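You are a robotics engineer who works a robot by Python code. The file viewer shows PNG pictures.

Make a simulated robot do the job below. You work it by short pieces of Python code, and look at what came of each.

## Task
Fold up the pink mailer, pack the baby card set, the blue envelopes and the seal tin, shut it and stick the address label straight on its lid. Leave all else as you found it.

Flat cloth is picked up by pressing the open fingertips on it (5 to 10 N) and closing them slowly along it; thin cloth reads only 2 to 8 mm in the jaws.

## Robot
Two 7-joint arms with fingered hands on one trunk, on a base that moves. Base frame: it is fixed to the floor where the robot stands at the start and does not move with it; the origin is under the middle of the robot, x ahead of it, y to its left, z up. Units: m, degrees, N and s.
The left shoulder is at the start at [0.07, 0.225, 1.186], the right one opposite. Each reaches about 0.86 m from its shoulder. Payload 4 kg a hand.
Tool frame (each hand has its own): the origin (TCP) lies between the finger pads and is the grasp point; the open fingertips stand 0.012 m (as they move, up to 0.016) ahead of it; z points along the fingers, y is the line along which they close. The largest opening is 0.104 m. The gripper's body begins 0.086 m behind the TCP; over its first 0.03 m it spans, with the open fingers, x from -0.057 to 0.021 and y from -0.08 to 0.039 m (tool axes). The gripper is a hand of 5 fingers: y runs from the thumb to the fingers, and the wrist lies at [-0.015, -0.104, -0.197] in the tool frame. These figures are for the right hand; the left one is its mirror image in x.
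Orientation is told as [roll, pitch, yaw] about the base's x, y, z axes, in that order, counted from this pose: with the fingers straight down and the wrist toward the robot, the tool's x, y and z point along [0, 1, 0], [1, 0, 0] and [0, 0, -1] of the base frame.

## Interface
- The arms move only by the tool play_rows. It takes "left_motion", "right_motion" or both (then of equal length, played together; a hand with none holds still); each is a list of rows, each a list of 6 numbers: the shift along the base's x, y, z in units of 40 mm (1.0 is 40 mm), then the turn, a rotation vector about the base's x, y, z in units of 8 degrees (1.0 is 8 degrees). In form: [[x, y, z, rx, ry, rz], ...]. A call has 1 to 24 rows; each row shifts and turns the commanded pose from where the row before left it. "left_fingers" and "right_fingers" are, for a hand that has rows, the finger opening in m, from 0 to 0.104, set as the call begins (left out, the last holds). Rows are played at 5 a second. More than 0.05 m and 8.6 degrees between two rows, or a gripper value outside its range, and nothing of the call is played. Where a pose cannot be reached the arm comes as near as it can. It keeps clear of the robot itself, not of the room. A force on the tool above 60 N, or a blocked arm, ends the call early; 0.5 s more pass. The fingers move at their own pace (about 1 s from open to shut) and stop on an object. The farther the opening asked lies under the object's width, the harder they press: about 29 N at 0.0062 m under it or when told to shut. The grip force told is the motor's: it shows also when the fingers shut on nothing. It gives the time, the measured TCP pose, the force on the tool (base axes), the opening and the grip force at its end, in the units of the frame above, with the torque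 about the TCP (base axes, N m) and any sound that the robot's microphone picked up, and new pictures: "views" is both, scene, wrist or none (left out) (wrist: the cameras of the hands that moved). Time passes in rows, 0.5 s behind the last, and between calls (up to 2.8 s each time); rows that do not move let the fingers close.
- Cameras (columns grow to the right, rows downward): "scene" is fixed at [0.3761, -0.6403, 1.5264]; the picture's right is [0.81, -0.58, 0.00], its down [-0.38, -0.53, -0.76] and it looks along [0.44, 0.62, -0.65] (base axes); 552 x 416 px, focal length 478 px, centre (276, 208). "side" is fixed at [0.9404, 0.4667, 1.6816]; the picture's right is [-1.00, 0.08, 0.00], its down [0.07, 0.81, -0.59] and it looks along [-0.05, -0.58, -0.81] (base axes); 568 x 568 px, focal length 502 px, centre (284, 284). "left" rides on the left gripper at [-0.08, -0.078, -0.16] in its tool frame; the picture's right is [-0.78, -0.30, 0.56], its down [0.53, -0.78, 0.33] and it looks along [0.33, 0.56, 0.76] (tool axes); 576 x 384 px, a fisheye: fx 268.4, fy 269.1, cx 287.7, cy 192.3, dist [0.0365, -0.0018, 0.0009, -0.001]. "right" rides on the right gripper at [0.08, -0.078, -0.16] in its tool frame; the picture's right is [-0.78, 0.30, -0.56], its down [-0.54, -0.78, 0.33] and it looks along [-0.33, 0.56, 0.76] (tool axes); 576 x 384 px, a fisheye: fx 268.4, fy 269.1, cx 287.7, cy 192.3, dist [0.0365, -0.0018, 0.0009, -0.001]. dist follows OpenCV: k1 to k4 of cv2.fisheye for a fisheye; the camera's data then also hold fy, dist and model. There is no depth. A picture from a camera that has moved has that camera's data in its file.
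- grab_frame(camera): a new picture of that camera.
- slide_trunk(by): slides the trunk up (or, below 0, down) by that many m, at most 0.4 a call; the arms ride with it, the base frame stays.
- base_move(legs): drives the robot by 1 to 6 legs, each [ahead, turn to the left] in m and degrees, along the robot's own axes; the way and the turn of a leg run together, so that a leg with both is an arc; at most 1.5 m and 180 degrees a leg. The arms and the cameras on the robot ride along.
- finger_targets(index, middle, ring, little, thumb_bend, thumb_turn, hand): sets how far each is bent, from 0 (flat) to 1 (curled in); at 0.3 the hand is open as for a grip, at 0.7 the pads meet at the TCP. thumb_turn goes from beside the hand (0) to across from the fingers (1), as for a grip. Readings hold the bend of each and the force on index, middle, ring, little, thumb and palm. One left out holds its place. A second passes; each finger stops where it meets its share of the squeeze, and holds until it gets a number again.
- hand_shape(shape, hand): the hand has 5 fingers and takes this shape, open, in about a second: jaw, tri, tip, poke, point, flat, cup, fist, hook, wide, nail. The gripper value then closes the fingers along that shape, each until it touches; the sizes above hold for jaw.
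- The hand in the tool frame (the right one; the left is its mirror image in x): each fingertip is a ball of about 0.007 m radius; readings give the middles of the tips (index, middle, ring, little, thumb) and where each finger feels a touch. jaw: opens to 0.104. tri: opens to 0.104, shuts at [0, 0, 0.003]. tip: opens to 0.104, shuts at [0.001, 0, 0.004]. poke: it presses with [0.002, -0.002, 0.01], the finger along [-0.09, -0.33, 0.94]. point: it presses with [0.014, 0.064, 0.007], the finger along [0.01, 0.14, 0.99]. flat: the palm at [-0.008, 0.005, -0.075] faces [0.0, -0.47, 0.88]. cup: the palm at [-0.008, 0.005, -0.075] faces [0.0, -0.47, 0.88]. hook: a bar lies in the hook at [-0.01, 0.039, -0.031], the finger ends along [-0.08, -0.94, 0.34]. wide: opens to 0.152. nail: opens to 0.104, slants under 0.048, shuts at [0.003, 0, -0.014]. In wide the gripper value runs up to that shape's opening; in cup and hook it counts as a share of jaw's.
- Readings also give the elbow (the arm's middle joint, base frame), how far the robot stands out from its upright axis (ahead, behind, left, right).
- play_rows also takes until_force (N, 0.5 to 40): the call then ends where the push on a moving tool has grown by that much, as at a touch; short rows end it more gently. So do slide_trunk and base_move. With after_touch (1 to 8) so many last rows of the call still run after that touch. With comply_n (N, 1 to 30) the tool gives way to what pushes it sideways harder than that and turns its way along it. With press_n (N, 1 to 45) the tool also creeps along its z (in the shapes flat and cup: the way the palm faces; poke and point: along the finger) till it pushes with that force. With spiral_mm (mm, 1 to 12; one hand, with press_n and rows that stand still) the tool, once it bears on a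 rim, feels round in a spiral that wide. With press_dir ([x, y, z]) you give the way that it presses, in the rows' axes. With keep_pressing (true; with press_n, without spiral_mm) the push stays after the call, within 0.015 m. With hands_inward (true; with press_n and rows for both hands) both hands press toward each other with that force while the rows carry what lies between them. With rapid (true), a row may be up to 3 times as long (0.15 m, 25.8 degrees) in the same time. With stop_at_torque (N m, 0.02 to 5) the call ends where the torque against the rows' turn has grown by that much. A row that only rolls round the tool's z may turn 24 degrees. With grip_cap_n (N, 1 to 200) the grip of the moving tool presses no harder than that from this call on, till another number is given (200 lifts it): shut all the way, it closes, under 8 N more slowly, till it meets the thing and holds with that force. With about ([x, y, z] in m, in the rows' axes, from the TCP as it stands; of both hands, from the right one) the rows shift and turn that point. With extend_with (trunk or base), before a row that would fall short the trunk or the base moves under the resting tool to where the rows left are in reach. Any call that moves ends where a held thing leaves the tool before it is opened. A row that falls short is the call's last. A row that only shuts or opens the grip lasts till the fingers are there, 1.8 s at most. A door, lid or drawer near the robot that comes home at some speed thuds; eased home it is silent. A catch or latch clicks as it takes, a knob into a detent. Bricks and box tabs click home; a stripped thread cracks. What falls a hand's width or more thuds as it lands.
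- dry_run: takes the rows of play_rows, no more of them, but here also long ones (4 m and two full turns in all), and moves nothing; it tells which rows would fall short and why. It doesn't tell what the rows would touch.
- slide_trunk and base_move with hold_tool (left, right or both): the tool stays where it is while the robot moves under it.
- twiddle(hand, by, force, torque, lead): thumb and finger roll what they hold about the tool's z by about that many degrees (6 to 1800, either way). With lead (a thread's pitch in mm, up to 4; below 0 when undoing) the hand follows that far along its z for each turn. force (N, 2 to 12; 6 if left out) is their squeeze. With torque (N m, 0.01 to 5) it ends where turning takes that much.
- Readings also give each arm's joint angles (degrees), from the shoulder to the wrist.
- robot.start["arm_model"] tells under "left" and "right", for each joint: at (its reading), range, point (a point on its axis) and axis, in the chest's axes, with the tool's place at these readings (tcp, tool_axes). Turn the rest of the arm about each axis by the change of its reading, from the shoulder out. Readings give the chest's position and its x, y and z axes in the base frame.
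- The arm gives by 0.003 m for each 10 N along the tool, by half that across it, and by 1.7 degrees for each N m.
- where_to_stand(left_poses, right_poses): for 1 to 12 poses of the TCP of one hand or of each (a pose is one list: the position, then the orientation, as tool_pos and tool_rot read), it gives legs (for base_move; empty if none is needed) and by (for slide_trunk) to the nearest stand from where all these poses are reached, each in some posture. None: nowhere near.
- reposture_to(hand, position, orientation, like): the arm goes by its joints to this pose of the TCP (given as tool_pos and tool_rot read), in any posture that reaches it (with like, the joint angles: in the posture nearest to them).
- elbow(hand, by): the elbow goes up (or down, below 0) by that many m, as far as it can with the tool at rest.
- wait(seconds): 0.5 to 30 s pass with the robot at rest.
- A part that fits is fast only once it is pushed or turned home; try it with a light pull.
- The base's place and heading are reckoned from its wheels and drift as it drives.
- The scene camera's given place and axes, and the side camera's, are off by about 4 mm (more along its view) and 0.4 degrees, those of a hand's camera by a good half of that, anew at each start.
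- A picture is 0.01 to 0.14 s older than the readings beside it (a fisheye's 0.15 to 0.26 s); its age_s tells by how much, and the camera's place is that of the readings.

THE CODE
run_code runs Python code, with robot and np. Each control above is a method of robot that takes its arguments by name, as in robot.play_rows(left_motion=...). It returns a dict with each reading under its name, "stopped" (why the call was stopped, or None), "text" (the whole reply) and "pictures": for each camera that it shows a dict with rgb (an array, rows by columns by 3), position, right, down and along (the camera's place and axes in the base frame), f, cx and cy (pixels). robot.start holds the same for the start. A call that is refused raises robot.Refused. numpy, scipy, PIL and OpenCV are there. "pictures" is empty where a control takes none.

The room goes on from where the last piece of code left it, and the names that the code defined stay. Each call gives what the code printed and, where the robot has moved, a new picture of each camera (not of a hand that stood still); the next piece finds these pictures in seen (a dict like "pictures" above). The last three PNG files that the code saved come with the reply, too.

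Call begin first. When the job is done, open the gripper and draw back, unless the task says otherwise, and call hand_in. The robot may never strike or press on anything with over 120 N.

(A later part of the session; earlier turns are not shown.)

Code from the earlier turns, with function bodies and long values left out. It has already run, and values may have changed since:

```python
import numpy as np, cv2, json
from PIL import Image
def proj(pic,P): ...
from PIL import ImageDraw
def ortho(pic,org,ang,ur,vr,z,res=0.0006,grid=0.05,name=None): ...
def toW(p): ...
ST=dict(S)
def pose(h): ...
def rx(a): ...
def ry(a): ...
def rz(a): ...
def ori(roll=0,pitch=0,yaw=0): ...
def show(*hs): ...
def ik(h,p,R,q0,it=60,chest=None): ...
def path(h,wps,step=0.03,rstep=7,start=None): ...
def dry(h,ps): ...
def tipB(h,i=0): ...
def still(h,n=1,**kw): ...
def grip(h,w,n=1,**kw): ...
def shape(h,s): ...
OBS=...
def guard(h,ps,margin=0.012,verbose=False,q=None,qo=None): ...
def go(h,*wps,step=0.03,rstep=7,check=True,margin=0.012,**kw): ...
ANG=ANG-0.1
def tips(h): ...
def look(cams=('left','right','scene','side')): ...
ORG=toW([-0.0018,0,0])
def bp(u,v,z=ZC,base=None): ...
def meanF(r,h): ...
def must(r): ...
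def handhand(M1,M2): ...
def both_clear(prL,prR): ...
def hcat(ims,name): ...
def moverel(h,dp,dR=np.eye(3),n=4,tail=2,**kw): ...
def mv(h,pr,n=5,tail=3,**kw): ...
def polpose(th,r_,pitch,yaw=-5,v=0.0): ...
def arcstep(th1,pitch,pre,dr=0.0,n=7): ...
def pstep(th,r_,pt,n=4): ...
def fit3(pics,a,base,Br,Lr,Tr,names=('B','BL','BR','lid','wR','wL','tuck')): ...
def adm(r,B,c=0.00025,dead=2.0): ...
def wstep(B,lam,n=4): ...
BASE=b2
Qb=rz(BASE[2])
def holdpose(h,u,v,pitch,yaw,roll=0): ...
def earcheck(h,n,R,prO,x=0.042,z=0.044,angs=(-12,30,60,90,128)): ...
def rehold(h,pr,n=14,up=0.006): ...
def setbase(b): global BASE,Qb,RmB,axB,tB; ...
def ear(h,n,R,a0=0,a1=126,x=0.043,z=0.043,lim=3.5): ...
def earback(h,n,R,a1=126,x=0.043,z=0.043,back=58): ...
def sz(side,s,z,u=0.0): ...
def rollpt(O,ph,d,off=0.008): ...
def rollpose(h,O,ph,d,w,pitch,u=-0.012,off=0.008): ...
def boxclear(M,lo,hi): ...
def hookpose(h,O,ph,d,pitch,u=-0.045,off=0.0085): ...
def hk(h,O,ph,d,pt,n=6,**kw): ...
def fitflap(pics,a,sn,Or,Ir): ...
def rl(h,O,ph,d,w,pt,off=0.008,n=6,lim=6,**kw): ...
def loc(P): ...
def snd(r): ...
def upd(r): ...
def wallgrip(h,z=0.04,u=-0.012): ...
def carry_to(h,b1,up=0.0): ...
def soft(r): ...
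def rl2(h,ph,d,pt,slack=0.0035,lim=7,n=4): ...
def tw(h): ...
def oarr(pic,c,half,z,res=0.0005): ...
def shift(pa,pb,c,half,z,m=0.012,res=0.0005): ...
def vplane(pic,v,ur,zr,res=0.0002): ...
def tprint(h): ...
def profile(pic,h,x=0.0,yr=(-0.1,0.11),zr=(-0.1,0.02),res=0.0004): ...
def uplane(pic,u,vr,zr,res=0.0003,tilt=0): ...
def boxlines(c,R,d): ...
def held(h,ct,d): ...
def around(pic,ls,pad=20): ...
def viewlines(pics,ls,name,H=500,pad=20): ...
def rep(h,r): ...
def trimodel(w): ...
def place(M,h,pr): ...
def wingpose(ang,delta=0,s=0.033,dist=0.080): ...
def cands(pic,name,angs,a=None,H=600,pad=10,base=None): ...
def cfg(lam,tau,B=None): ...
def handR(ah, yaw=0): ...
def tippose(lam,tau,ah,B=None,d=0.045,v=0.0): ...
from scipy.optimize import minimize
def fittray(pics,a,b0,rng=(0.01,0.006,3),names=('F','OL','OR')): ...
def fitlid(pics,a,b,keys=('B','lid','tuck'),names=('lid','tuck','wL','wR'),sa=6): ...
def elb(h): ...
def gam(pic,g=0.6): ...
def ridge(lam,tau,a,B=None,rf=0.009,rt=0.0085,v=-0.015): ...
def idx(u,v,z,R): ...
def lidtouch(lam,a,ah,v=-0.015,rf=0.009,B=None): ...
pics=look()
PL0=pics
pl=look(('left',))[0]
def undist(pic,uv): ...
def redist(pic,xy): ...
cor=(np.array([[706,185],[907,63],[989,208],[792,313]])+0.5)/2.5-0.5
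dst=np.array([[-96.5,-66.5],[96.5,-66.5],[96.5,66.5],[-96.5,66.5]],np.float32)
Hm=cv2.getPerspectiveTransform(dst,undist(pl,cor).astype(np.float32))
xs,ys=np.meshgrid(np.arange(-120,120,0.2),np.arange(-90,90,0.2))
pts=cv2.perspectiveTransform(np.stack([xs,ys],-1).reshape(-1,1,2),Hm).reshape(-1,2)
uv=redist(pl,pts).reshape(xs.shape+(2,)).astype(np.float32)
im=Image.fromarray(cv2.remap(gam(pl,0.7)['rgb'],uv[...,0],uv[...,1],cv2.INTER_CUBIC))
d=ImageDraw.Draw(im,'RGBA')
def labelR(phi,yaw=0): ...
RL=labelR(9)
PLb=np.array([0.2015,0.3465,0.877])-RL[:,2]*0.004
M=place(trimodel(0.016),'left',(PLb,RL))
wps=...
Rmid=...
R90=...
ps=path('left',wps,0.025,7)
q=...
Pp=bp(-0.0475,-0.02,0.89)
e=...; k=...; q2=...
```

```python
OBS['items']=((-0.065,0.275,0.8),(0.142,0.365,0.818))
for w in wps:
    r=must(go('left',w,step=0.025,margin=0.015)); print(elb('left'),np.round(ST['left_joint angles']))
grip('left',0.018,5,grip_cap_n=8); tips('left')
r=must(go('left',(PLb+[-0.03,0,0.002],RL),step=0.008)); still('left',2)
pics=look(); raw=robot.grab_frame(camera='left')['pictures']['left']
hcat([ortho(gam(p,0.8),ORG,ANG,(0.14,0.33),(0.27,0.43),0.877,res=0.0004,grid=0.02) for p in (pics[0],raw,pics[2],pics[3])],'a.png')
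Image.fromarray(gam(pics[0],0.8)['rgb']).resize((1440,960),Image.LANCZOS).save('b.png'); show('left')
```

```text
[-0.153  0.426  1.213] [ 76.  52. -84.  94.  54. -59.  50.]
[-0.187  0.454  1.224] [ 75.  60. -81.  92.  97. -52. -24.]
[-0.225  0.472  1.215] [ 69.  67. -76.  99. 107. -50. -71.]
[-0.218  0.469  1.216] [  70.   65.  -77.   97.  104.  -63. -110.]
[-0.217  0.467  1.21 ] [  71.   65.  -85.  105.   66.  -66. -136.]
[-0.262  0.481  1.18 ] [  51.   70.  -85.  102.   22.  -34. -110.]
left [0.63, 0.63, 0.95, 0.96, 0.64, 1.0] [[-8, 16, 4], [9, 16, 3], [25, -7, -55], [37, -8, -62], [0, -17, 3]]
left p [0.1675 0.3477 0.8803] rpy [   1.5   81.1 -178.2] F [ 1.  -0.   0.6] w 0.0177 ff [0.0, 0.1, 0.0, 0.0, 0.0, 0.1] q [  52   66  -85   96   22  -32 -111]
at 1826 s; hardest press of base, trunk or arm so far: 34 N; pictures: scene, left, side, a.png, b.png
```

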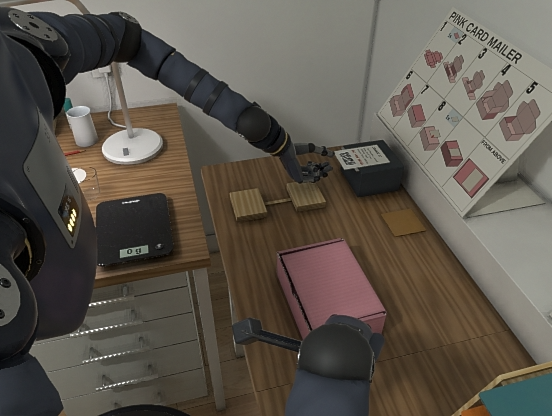

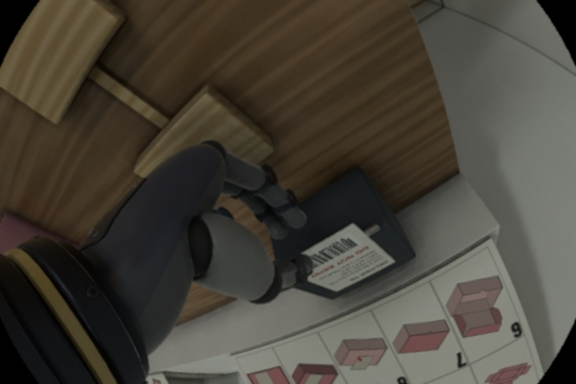

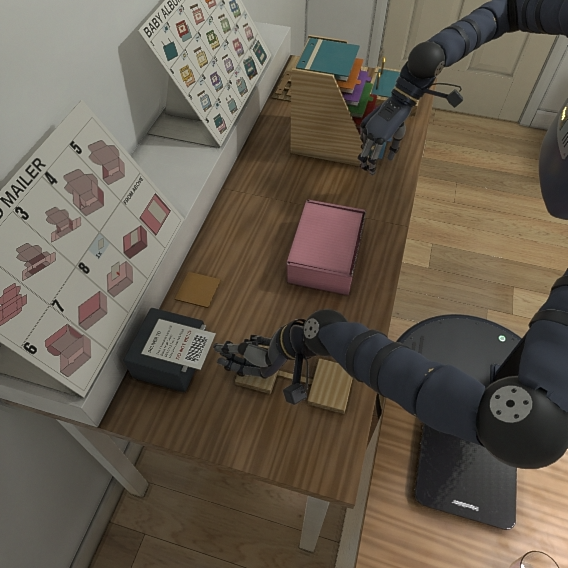

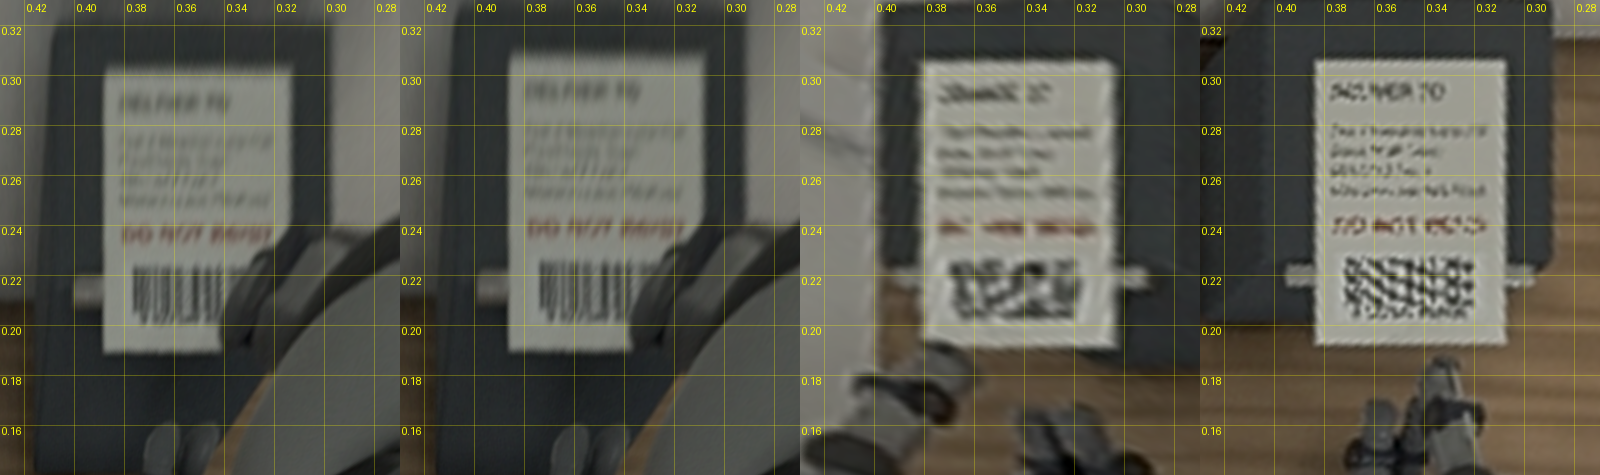

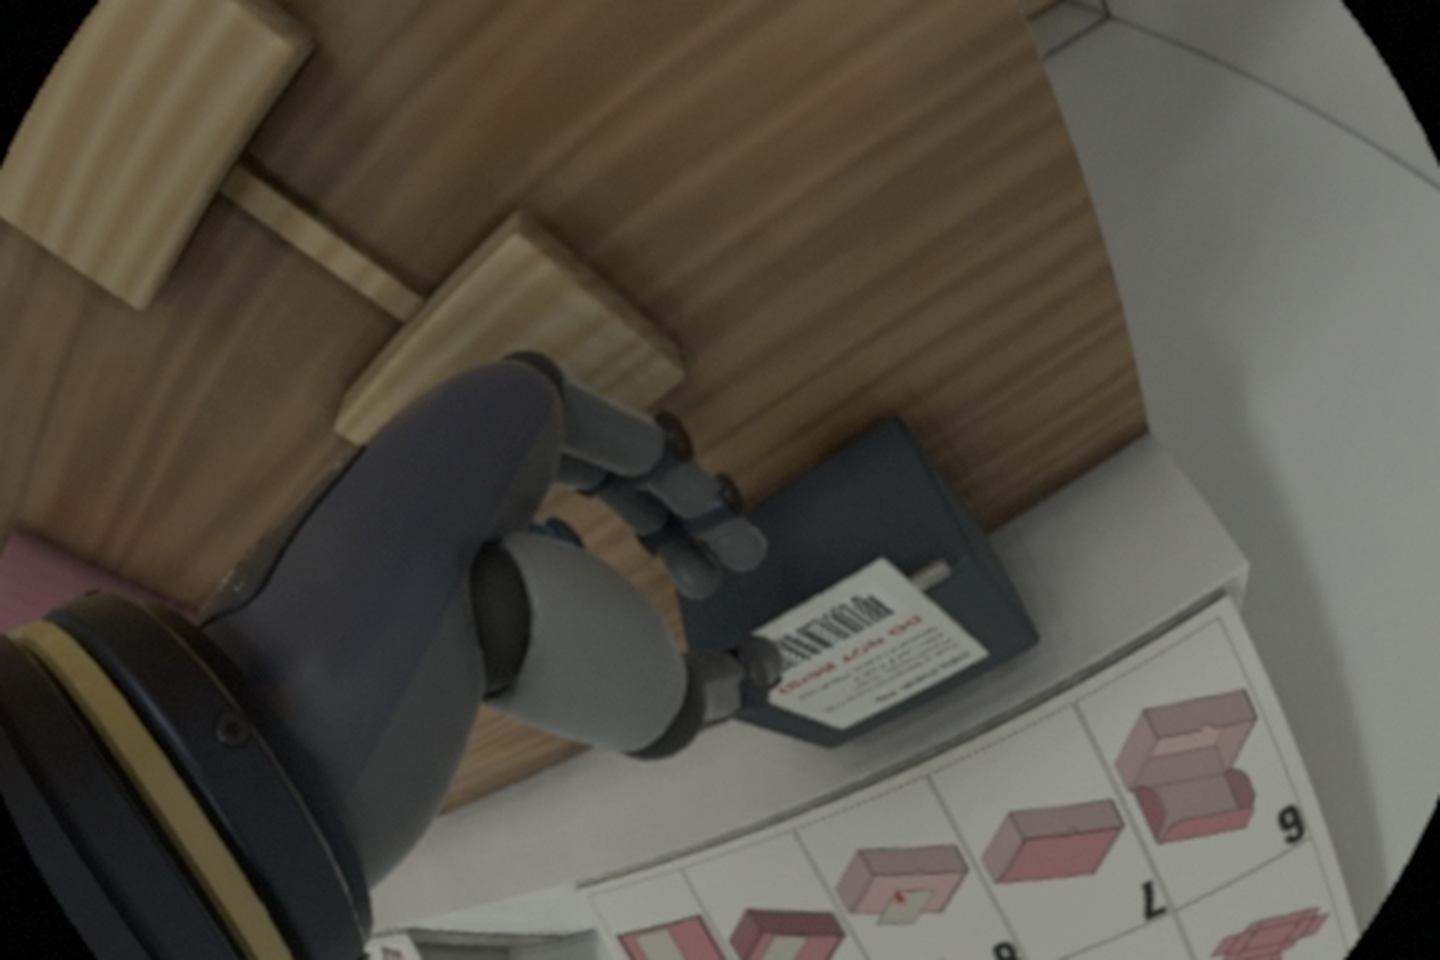

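```python
def fitrect(pics,c0,yaw0,dims,z0,fitz=True,tilt=0,sc=(0.001,0.001,0.5,0.001)):
    ems=[]
    for p in pics:
        f=cv2.GaussianBlur(np.log(p['rgb'].astype(np.float32)+8),(0,0),0.7); ems.append(np.minimum(np.sqrt((cv2.Sobel(f,cv2.CV_32F,1,0)**2+cv2.Sobel(f,cv2.CV_32F,0,1)**2).sum(-1)),3.0))
    C=np.array([[-1,-1,0],[1,-1,0],[1,1,0],[-1,1,0],[-1,-1,0]])*np.array([dims[0],dims[1],0])/2
    q0=np.concatenate([np.linspace(C[i],C[i+1],40) for i in range(4)])
    def pts(x): return np.array([c0[0]+x[0]*sc[0],c0[1]+x[1]*sc[1],z0+(x[3]*sc[3] if fitz else 0)])+q0@(rz(yaw0+x[2]*sc[2])@ry(tilt)).T
    def f(x):
        q=toW(pts(x)); s=0
        for em,p in zip(ems,pics):
            uv=proj(p,q).astype(np.float32); s+=cv2.remap(em,uv[None,:,0],uv[None,:,1],cv2.INTER_LINEAR).mean()
        return -s
    r=minimize(f,np.zeros(4),method='Nelder-Mead',options=dict(initial_simplex=np.vstack([np.zeros(4),1.5*np.eye(4)]),xatol=0.05,fatol=1e-5)); x=r.x
    o=(c0[0]+x[0]*sc[0],c0[1]+x[1]*sc[1],yaw0+x[2]*sc[2],z0+(x[3]*sc[3] if fitz else 0)); print(np.round(o,4),round(-r.fun,2)); return o
DL=(0.1143,0.0762)
fitrect([pics[0],PL0[0]],(0.25,0.346),0,DL,0.876); fitrect([pics[2],pics[3]],(0.25,0.346),0,DL,0.876); LB=fitrect([pics[0],PL0[0],pics[2],pics[3]],(0.25,0.346),0,DL,0.876)
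fitrect([raw],(0.25,0.346),0,DL,0.876); fitrect([pics[0]],(0.25,0.346),0,DL,0.876)
```

```text
[0.2553 0.3478 0.0838 0.8724] 5.16
[ 0.2501  0.3453 -0.222   0.8752] 5.95
[0.2517 0.3464 0.4341 0.8747] 10.21
[ 0.2426  0.3499 -0.4169  0.8801] 2.6
[ 0.2502  0.3499 -0.064   0.8753] 2.6
at 1826 s; hardest press of base, trunk or arm so far: 34 N; pictures: none, as the robot has not moved
```

```python
PLb=np.array([0.2025,0.3475,0.8755])-RL[:,2]*0.0037
r=go('left',(PLb+[-0.02,0,0],RL),(PLb,RL),step=0.004,until_force=1.5,margin=-0.01); r=still('left',3); rep('left',r); tprint('left')
p,R=pose('left')
if np.linalg.norm(p-PLb)>0.0012: r=mv('left',(PLb,RL),n=1,tail=3); rep('left',r)
pa=look()
r=grip('left',0.0,10,grip_cap_n=8); rep('left',r); tprint('left'); tips('left')
pb=look()
hcat([Image.fromarray(gam(p,0.8)['rgb']).crop((240,170,440,330)).resize((900,720),Image.LANCZOS) for p in (pa[0],pb[0])],'a.png')
hcat([Image.fromarray(gam(p,0.8)['rgb']).crop((310,125,410,205)).resize((900,720),Image.LANCZOS) for p in (pa[2],pb[2])],'b.png')
```

```text
[0.199  0.3452 0.8755] F [ 0.5 -0.3  0.1] M [-0.01  0.01 -0.01] [0.0, 0.0, 0.1, 0.0, 0.0, 0.0]
ff [0.0, 0.0, 0.1, 0.0, 0.0, 0.0] w 0.0177 tips [[0.2003, 0.3531, 0.8588], [0.1996, 0.3366, 0.8597], [0.1454, 0.3203, 0.8913], [0.2049, 0.3452, 0.8917]]
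touch [[0.2065, 0.3518, 0.8437], None, None, None]
[0.198  0.3482 0.8771] F [-0.1  0.4  0.2] M [0.01 0.02 0.01] [0.0, 0.1, 0.0, 0.1, 0.1, 0.1]
[0.198  0.3482 0.8771] F [ 0.1 -0.   0.1] M [-0.02  0.02 -0.03] [3.4, 3.0, 0.0, 0.0, 6.4, 0.0]
ff [3.4, 3.0, 0.0, 0.0, 6.4, 0.0] w 0.0001 tips [[0.2013, 0.3576, 0.8717], [0.2009, 0.3388, 0.8711], [0.135, 0.3233, 0.8927], [0.2011, 0.3485, 0.8829]]
touch [[0.2002, 0.3576, 0.8767], [0.201, 0.3391, 0.8769], None, [0.2012, 0.3484, 0.8768]]
left [0.7, 0.71, 1.0, 1.0, 0.71, 1.0] [[-9, 5, 4], [9, 5, 4], [25, -6, -65], [37, -6, -71], [0, -6, 2]]
at 1834 s; hardest press of base, trunk or arm so far: 34 N; pictures: scene, left, side, a.png, b.png
```

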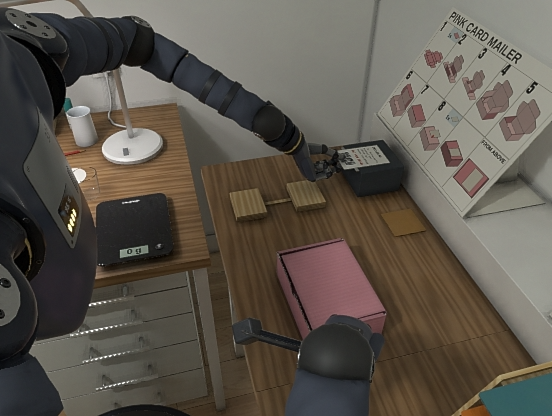

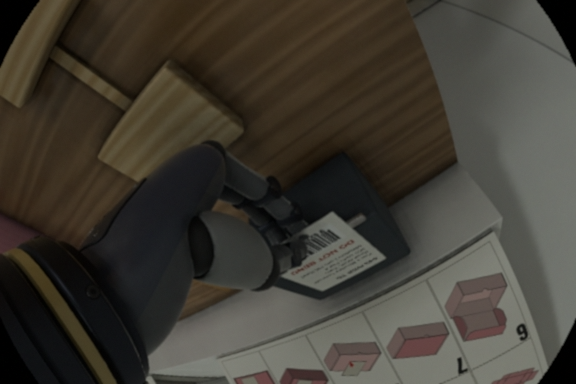

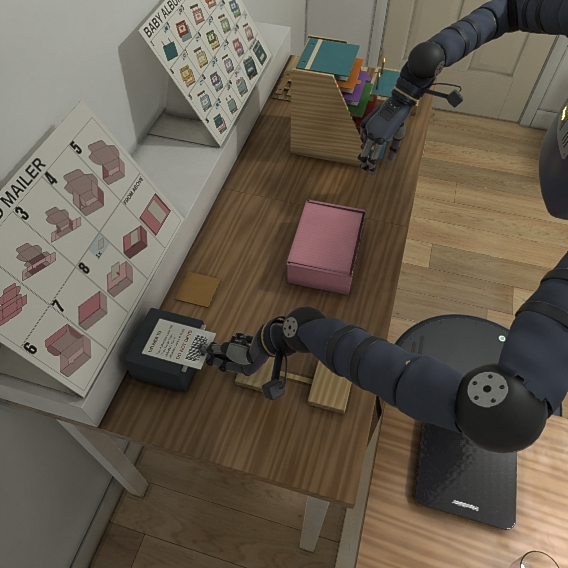

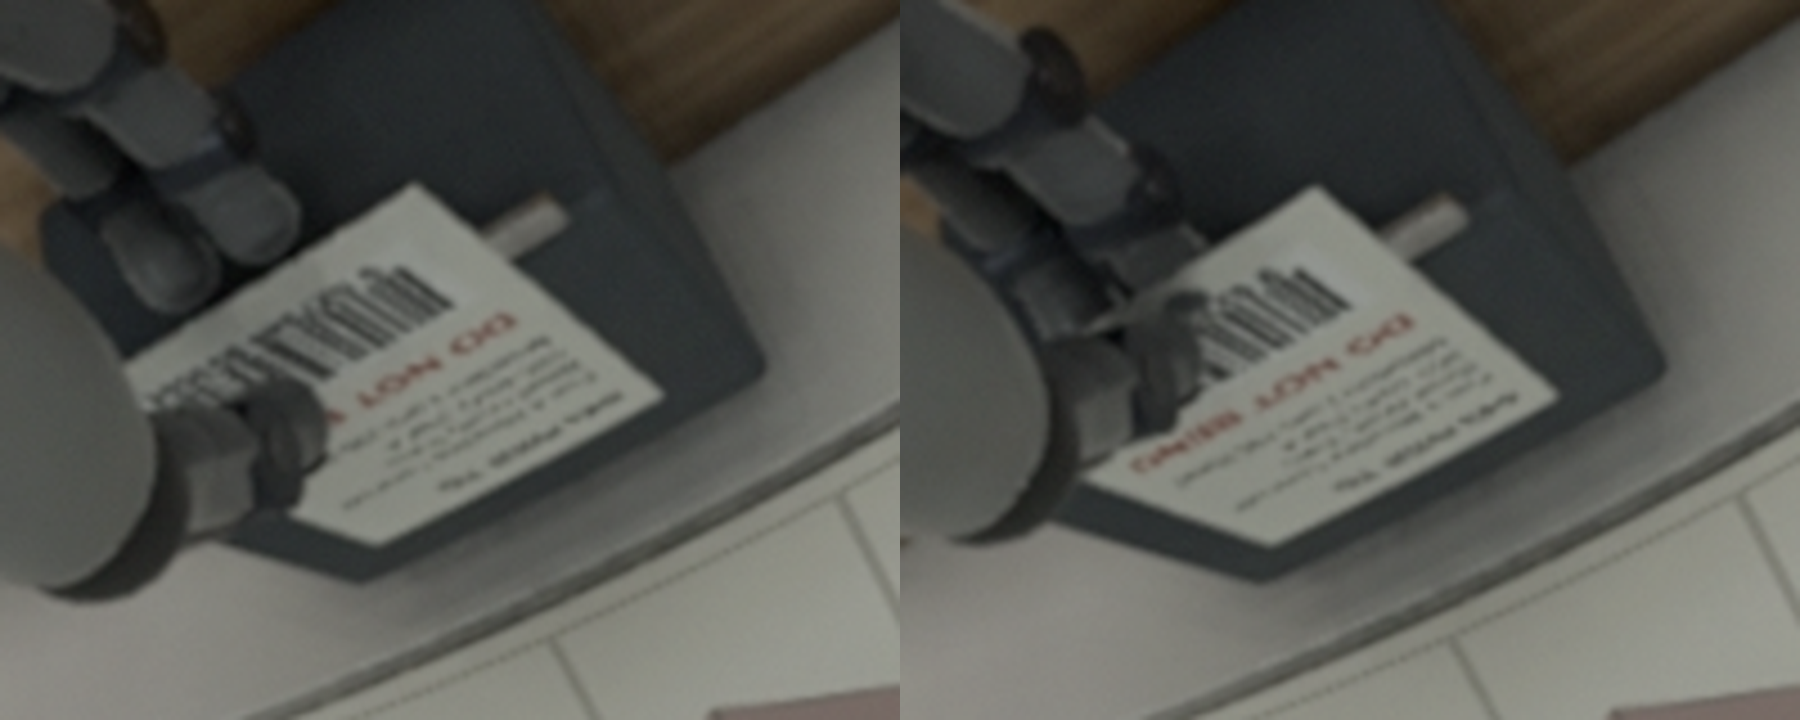

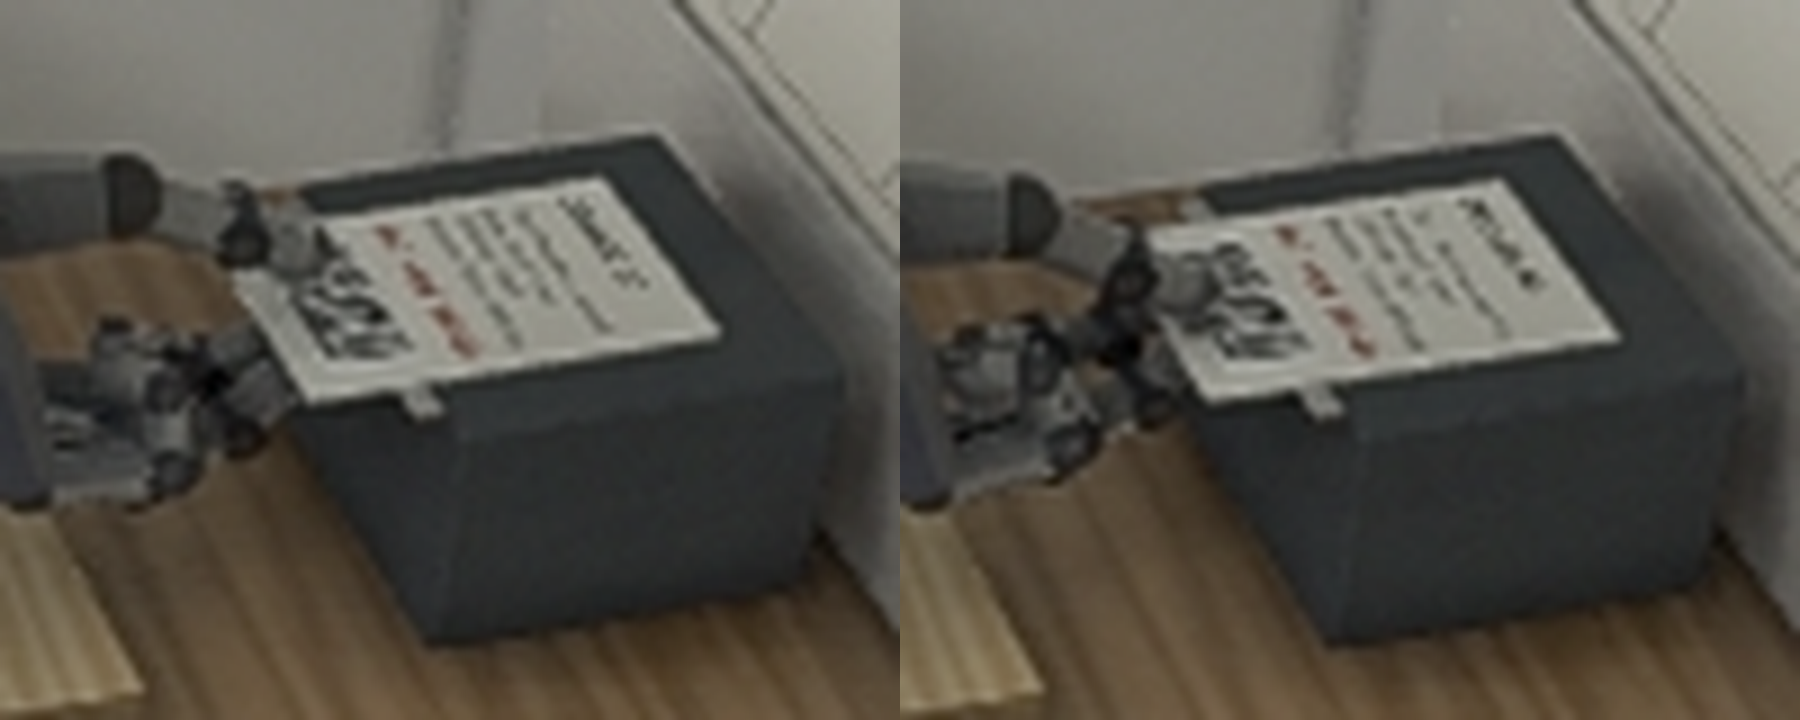

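```python
for k in range(5):
    r=soft(moverel('left',[-0.0005,0,0.004],n=2,tail=3)); rep('left',r)
    if np.linalg.norm(meanF(r,'left'))>2.5: break
pb=look()
hcat([Image.fromarray(gam(pb[0],0.8)['rgb']).crop((240,170,440,330)).resize((900,720),Image.LANCZOS),Image.fromarray(gam(pb[2],0.8)['rgb']).crop((310,115,410,195)).resize((900,720),Image.LANCZOS)],'a.png')
```

```text
[0.1984 0.35   0.8798] F [-0.1 -0.1  0.2] M [-0.04  0.01 -0.01] [3.3, 3.0, 0.0, 0.0, 6.3, 0.0]
[0.1957 0.3503 0.8856] F [ 0.1  0.2 -0.2] M [0.02 0.03 0.  ] [3.4, 3.0, 0.1, 0.0, 6.2, 0.0]
[0.1976 0.3509 0.8881] F [ 0.2 -0.   0.2] M [0.01 0.   0.01] [3.4, 3.0, 0.0, 0.0, 6.2, 0.0]
[0.1966 0.3506 0.8925] F [-0.4 -0.2 -0.3] M [0.01 0.03 0.  ] [3.4, 3.0, 0.1, 0.1, 6.4, 0.0]
[0.1958 0.3508 0.8963] F [0.2 0.1 0.3] M [-0.01 -0.    0.  ] [3.5, 2.8, 0.0, 0.0, 6.3, 0.0]
at 1840 s; hardest press of base, trunk or arm so far: 34 N; pictures: scene, left, side, a.png
```

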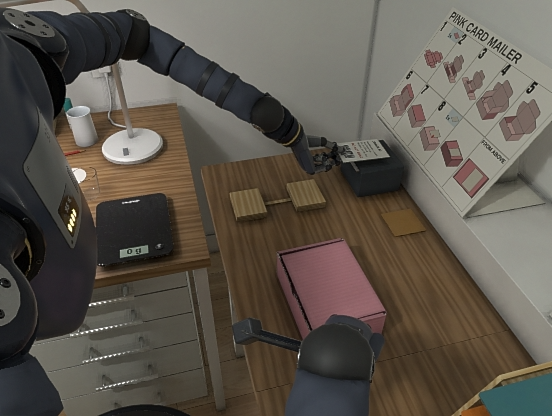

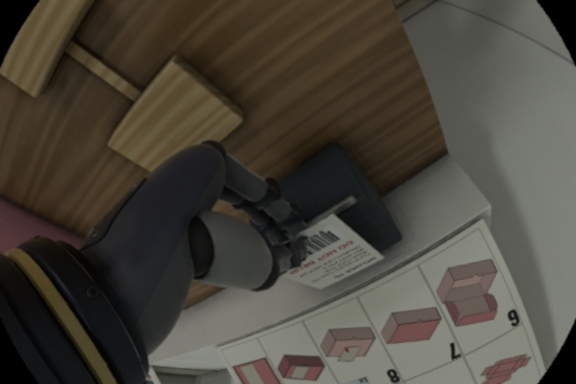

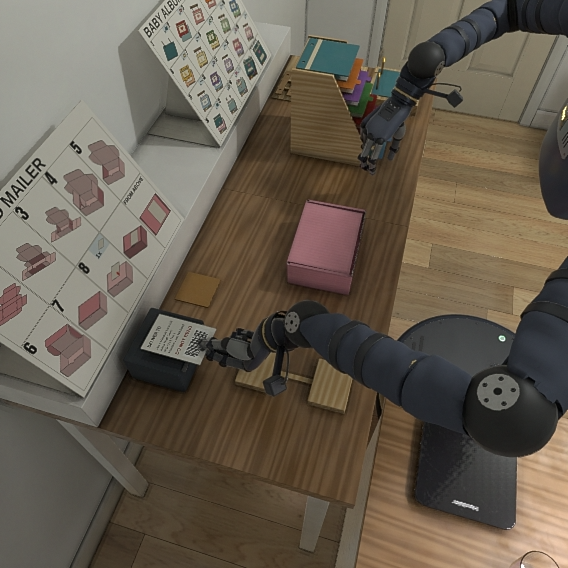

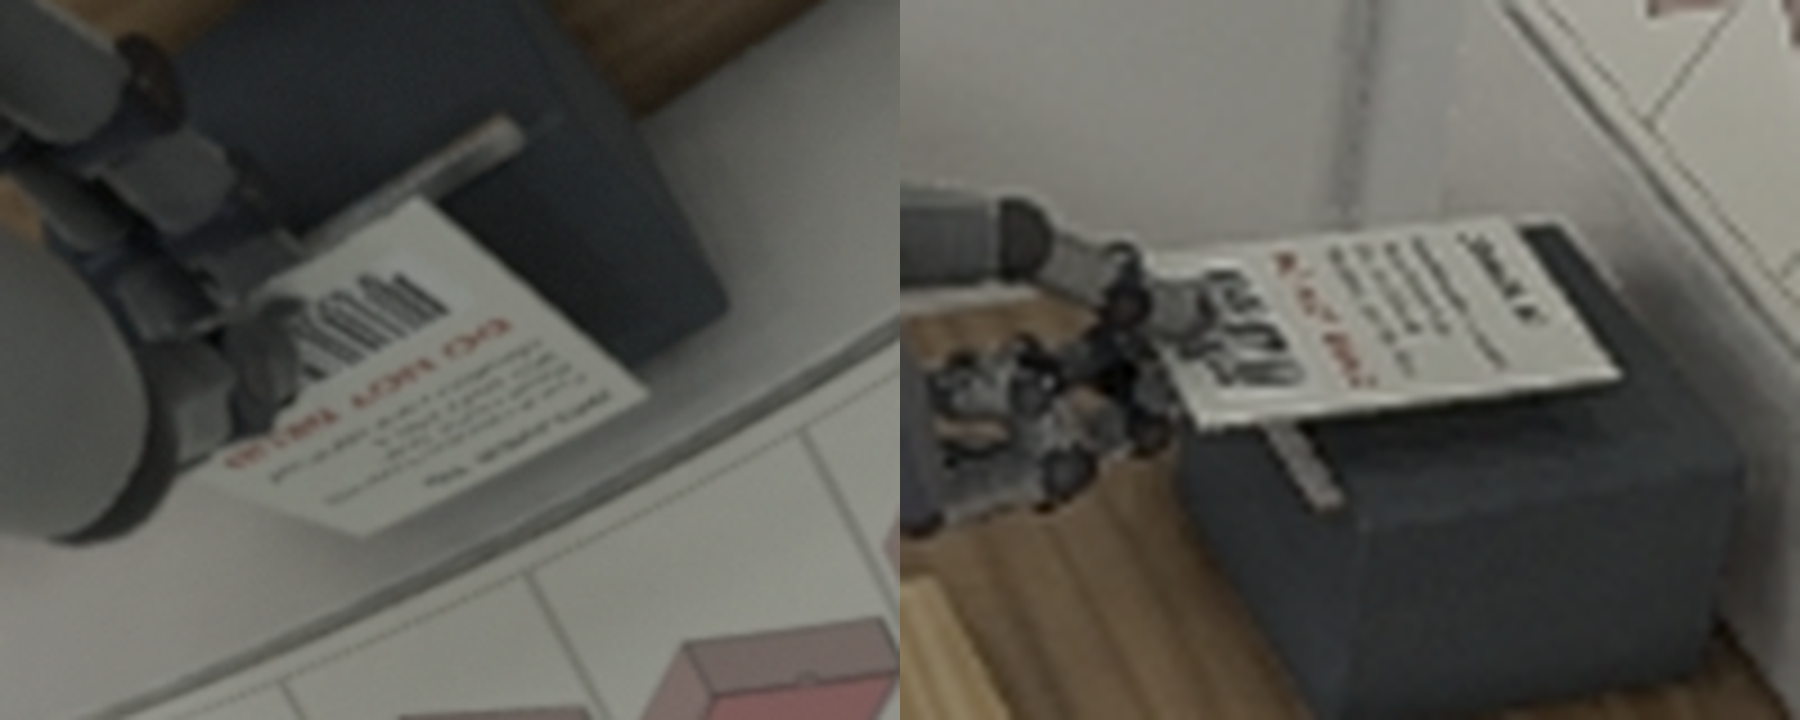

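```python
RP=labelR(15,BASE[2]); PP=bp(-0.0515,-0.02,0.915)
r=soft(go('left',([0.17,0.345,0.935],RL),([0.08,0.25,0.95],labelR(12)),([0.02,0.08,0.945],labelR(14)),(PP,RP),step=0.015,rstep=4)); r=still('left',2); rep('left',r); print(elb('left'),np.round(ST['left_joint angles']))
shape('right','poke'); tips('right')
TPK=np.array([0.002,-0.002,0.01]); print(np.array(ST['right_fingertips'][0]))
for yaw in (30,45,60):
    for pitch,roll in ((0,0),(10,0),(-10,0),(0,10)):
        R=rz(BASE[2]+yaw)@ori(roll,pitch,0); P=bp(0.048,-0.02,0.866)-R@TPK
        print(yaw,pitch,roll,both_clear((bp(-0.0515,-0.02,0.888),RP),(P,R))[:4],both_clear((PP,RP),(P+[0,0,0.06],R))[:2])
```

```text
[-0.0009 -0.0114  0.9158] F [ 0.1  0.1 -0.2] M [ 0.    0.   -0.01] [3.7, 3.0, 0.1, 0.1, 6.7, 0.0]
[-0.124  0.275  1.05 ] [  49.   21.  -93.  122.   10. -102.  -84.]
right [0.7, 0.9, 0.91, 0.92, 1.0, 0.9] [[2, 1, 4], [-9, -3, -41], [-24, -7, -50], [-38, -8, -55], [14, 2, -36]]
[0.0018 0.0014 0.0041]
Traceback (most recent call last):
  File "code243", line 8, in <module>
    print(yaw,pitch,roll,both_clear((bp(-0.0515,-0.02,0.888),RP),(P,R))[:4],both_clear((PP,RP),(P+[0,0,0.06],R))[:2])
                         ~~~~~~~~~~^^^^^^^^^^^^^^^^^^^^^^^^^^^^^^^^^^^^
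  File "code67", line 56, in both_clear
    c=min(clearance('left',kL,kR),clearance('right',kR)); return round(c[0]*1000),c[1:],round(eL,4),round(eR,4),np.round(qL).astype(int).tolist(),np.round(qR).astype(int).tolist()
                                  ~~~~~~~~~^^^^^^^^^^^^
  File "code58", line 11, in clearance
    if h=='right': out.append((rackdist(a,b)-rad,n,'rack'))
                               ~~~~~~~~^^^^^
  File "code58", line 5, in rackdist
    A=a+np.linspace(0,1,n)[:,None]*(b-a); d=[max(0,-cv2.pointPolygonTest(RP*1000,(float(p[0]*1000),float(p[2]*1000)),True)/1000) for p in A]
                                                    ~~~~~~~~~~~~~~~~~~~~^^^^^^^^^^^^^^^^^^^^^^^^^^^^^^^^^^^^^^^^^^^^^^^^^^
cv2.error: OpenCV(4.12.0) /io/opencv/modules/imgproc/src/geometry.cpp:105: error: (-215:Assertion failed) total >= 0 && (depth == CV_32S || depth == CV_32F) in function 'pointPolygonTest'
at 1850 s; hardest press of base, trunk or arm so far: 34 N; pictures: scene, right, left, side
```

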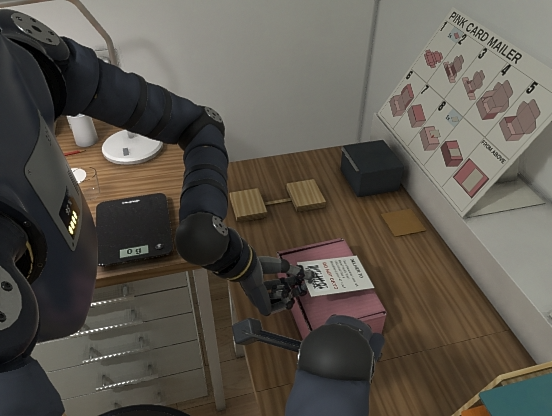

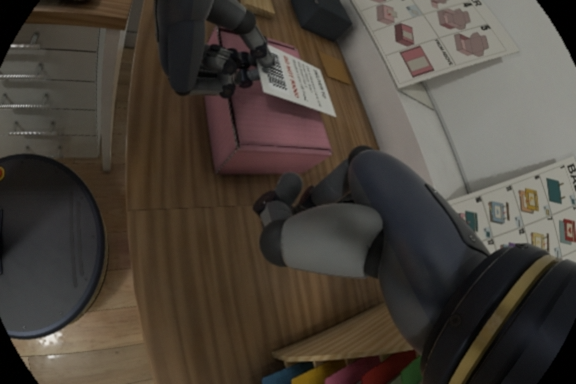

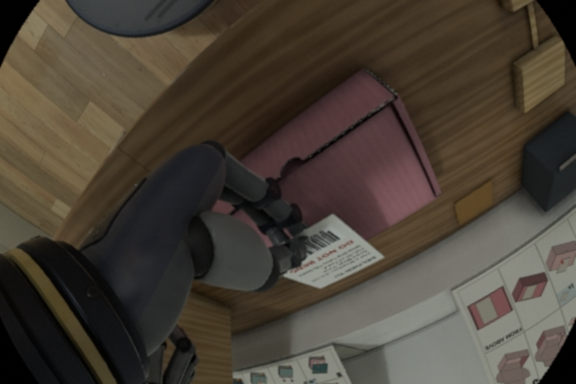

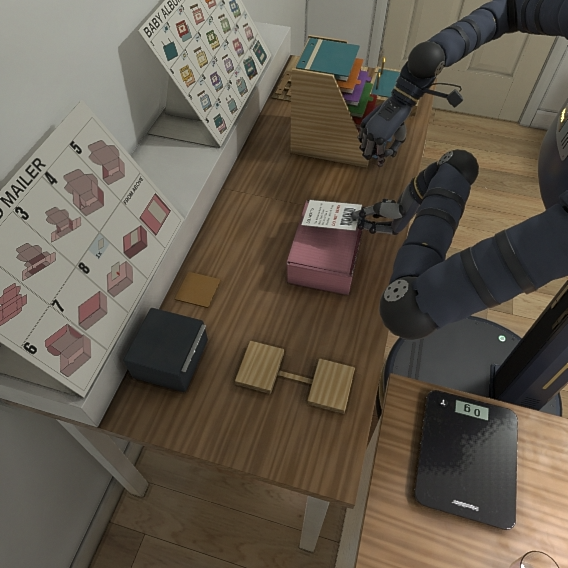

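```python
RLP=RP.copy(); RP=np.array([[-0.02,0.8],[-0.02,0.84],[0.105,1.06],[0.225,1.06],[0.225,0.8]],np.float32)
shape('right','tri'); grip('right',0.06,5,grip_cap_n=20); tips('right')
TR=(np.array(ST['right_fingertips'][0])+np.array(ST['right_fingertips'][1]))/2
def presspose(u,v,z,yaw=30,pitch=20,roll=0):
    R=rz(BASE[2]+yaw)@ori(roll,pitch,0); return (bp(u,v,z)-R@TR,R)
for yaw in (15,30,45,60):
    for pitch in (15,25):
        P,R=presspose(0.046,-0.02,0.876,yaw,pitch)
        print(yaw,pitch,both_clear((bp(-0.0515,-0.02,0.888),RLP),(P,R))[:4],both_clear((PP,RLP),(P+[0,0,0.06],R))[:2],handhand(place(trimodel(0.004),'left',(bp(-0.0515,-0.02,0.888),RLP)),place(trimodel(0.06),'right',(P,R))))
```

```text
right [0.47, 0.47, 0.95, 0.96, 0.47, 1.0] [[9, 38, 4], [-9, 37, 4], [-25, -7, -55], [-37, -8, -62], [0, -38, 3]]
15 15 (65, ('palm', 'table'), np.float64(0.0), np.float64(0.0)) (90, ('upper', 'rack1')) 14
15 25 (65, ('palm', 'table'), np.float64(0.0), np.float64(0.0)) (87, ('upper', 'rack1')) 19
30 15 (65, ('palm', 'table'), np.float64(0.0), np.float64(0.0)) (90, ('fore', 'rack1')) 30
30 25 (65, ('palm', 'table'), np.float64(0.0), np.float64(0.0)) (90, ('upper', 'rack1')) 34
45 15 (65, ('palm', 'table'), np.float64(0.0), np.float64(0.0)) (89, ('fore', 'rack1')) 48
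45 25 (65, ('palm', 'table'), np.float64(0.0), np.float64(0.0)) (92, ('palm', 'table')) 51
60 15 (65, ('palm', 'table'), np.float64(0.0), np.float64(0.0)) (85, ('fore', 'rack0')) 66
60 25 (65, ('palm', 'table'), np.float64(0.0), np.float64(0.0)) (92, ('palm', 'table')) 68
at 1852 s; hardest press of base, trunk or arm so far: 34 N; pictures: scene, right, side
```

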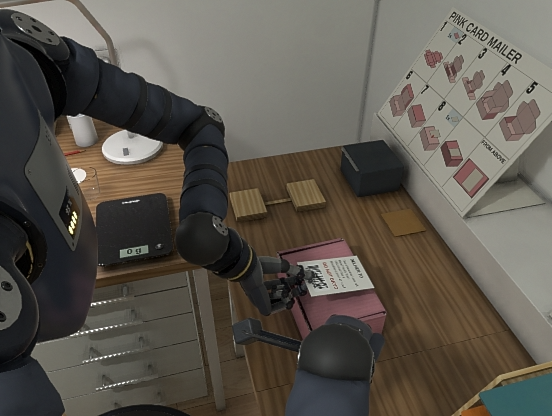

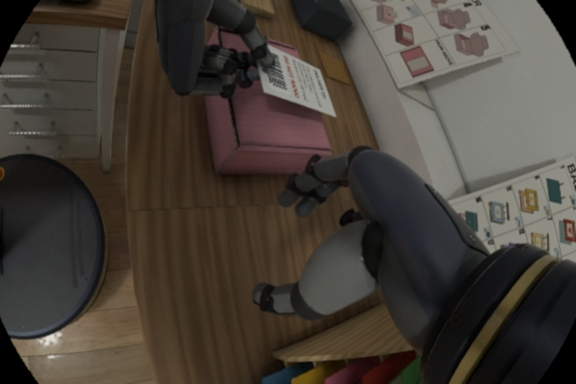

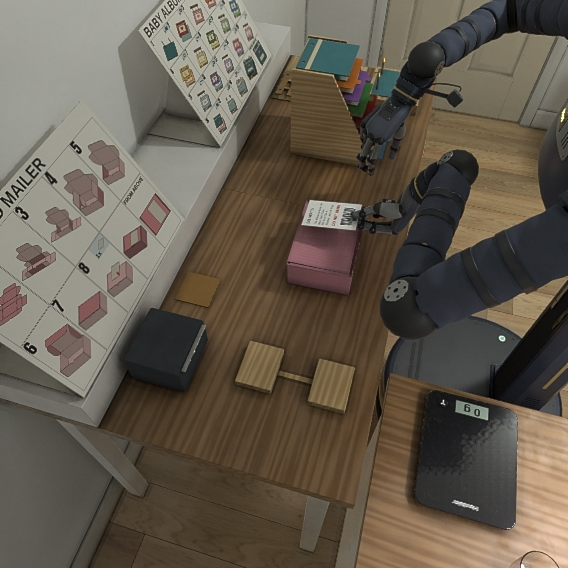

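```python
r=must(go('right',([0.03,-0.15,0.97],ori(0,5,45)),presspose(0.085,-0.07,0.94,40,12),step=0.02))
r=soft(go('left',(bp(-0.0515,-0.02,0.897),RLP),step=0.005)); still('left',2)
pics=look()
def fitrect6(pics,c0,R0,dims,vis=None,verbose=True,free=(0,1,2,3,4,5)):
    ems=[]
    for p in pics:
        f=cv2.GaussianBlur(np.log(p['rgb'].astype(np.float32)+8),(0,0),0.7); g=np.minimum(np.sqrt((cv2.Sobel(f,cv2.CV_32F,1,0)**2+cv2.Sobel(f,cv2.CV_32F,0,1)**2).sum(-1)),1.5); ems.append(g)
    C=np.array([[-1,-1,0],[1,-1,0],[1,1,0],[-1,1,0],[-1,-1,0]])*np.array([dims[0],dims[1],0])/2
    q0=np.concatenate([np.linspace(C[i],C[i+1],40) for i in range(4)])
    def fr(y):
        x=np.zeros(6); x[list(free)]=y; return np.array(c0)+x[:3]*0.001,rz(x[5]*0.7)@R0@ry(x[4]*0.7)@rx(x[3]*0.7)
    y=np.zeros(len(free))
    for blur in (2.0,1.0,0):
        E=[cv2.GaussianBlur(e,(0,0),blur) if blur else e for e in ems]
        def f(y):
            c,R=fr(y); q=toW(c+q0@R.T); s=0
            for em,p in zip(E,pics):
                uv=proj(p,q).astype(np.float32); s+=cv2.remap(em,uv[None,:,0],uv[None,:,1],cv2.INTER_LINEAR).mean()
            return -s
        r=minimize(f,y,method='Nelder-Mead',options=dict(initial_simplex=y+np.vstack([np.zeros(len(y)),1.0*np.eye(len(y))]),xatol=0.03,fatol=1e-5,maxfev=3000)); y=r.x
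    c,R=fr(y)
    if verbose: print('c',np.round(c,4),'loc',loc(c),'yaw %.2f tilt %.1f roll %.1f'%(np.degrees(np.arctan2(R[1,0],R[0,0])),-np.degrees(np.arcsin(R[2,0])),np.degrees(np.arcsin(R[2,1]))),round(-r.fun,2))
    return c,R
def rectlines(c,R,dims):
    C=[c+R@(np.array([x,y,0])*np.array([dims[0],dims[1],0])/2) for x,y in((-1,-1),(1,-1),(1,1),(-1,1))]; return [(C[i],C[(i+1)%4]) for i in range(4)]
mid=(tipB('left',0)+tipB('left',1))/4+tipB('left',4)/2; R0=Qb@ry(9)
if R0[2,0]>0: R0=Qb@ry(-9)
cL,RLb=fitrect6(pics,mid+R0[:,0]*0.049,R0,DL)
viewlines(pics,rectlines(cL,RLb,DL),'a.png',H=600,pad=15)
Image.fromarray(gam(pics[1],0.8)['rgb']).resize((1440,960),Image.LANCZOS).save('b.png')
```

```text
c [ 0.0539 -0.0114  0.8869] loc [ 0.0026 -0.0223  0.0856] yaw 1.49 tilt 8.0 roll -0.0 5.59
at 1857 s; hardest press of base, trunk or arm so far: 34 N; pictures: scene, right, left, side, a.png, b.png
```

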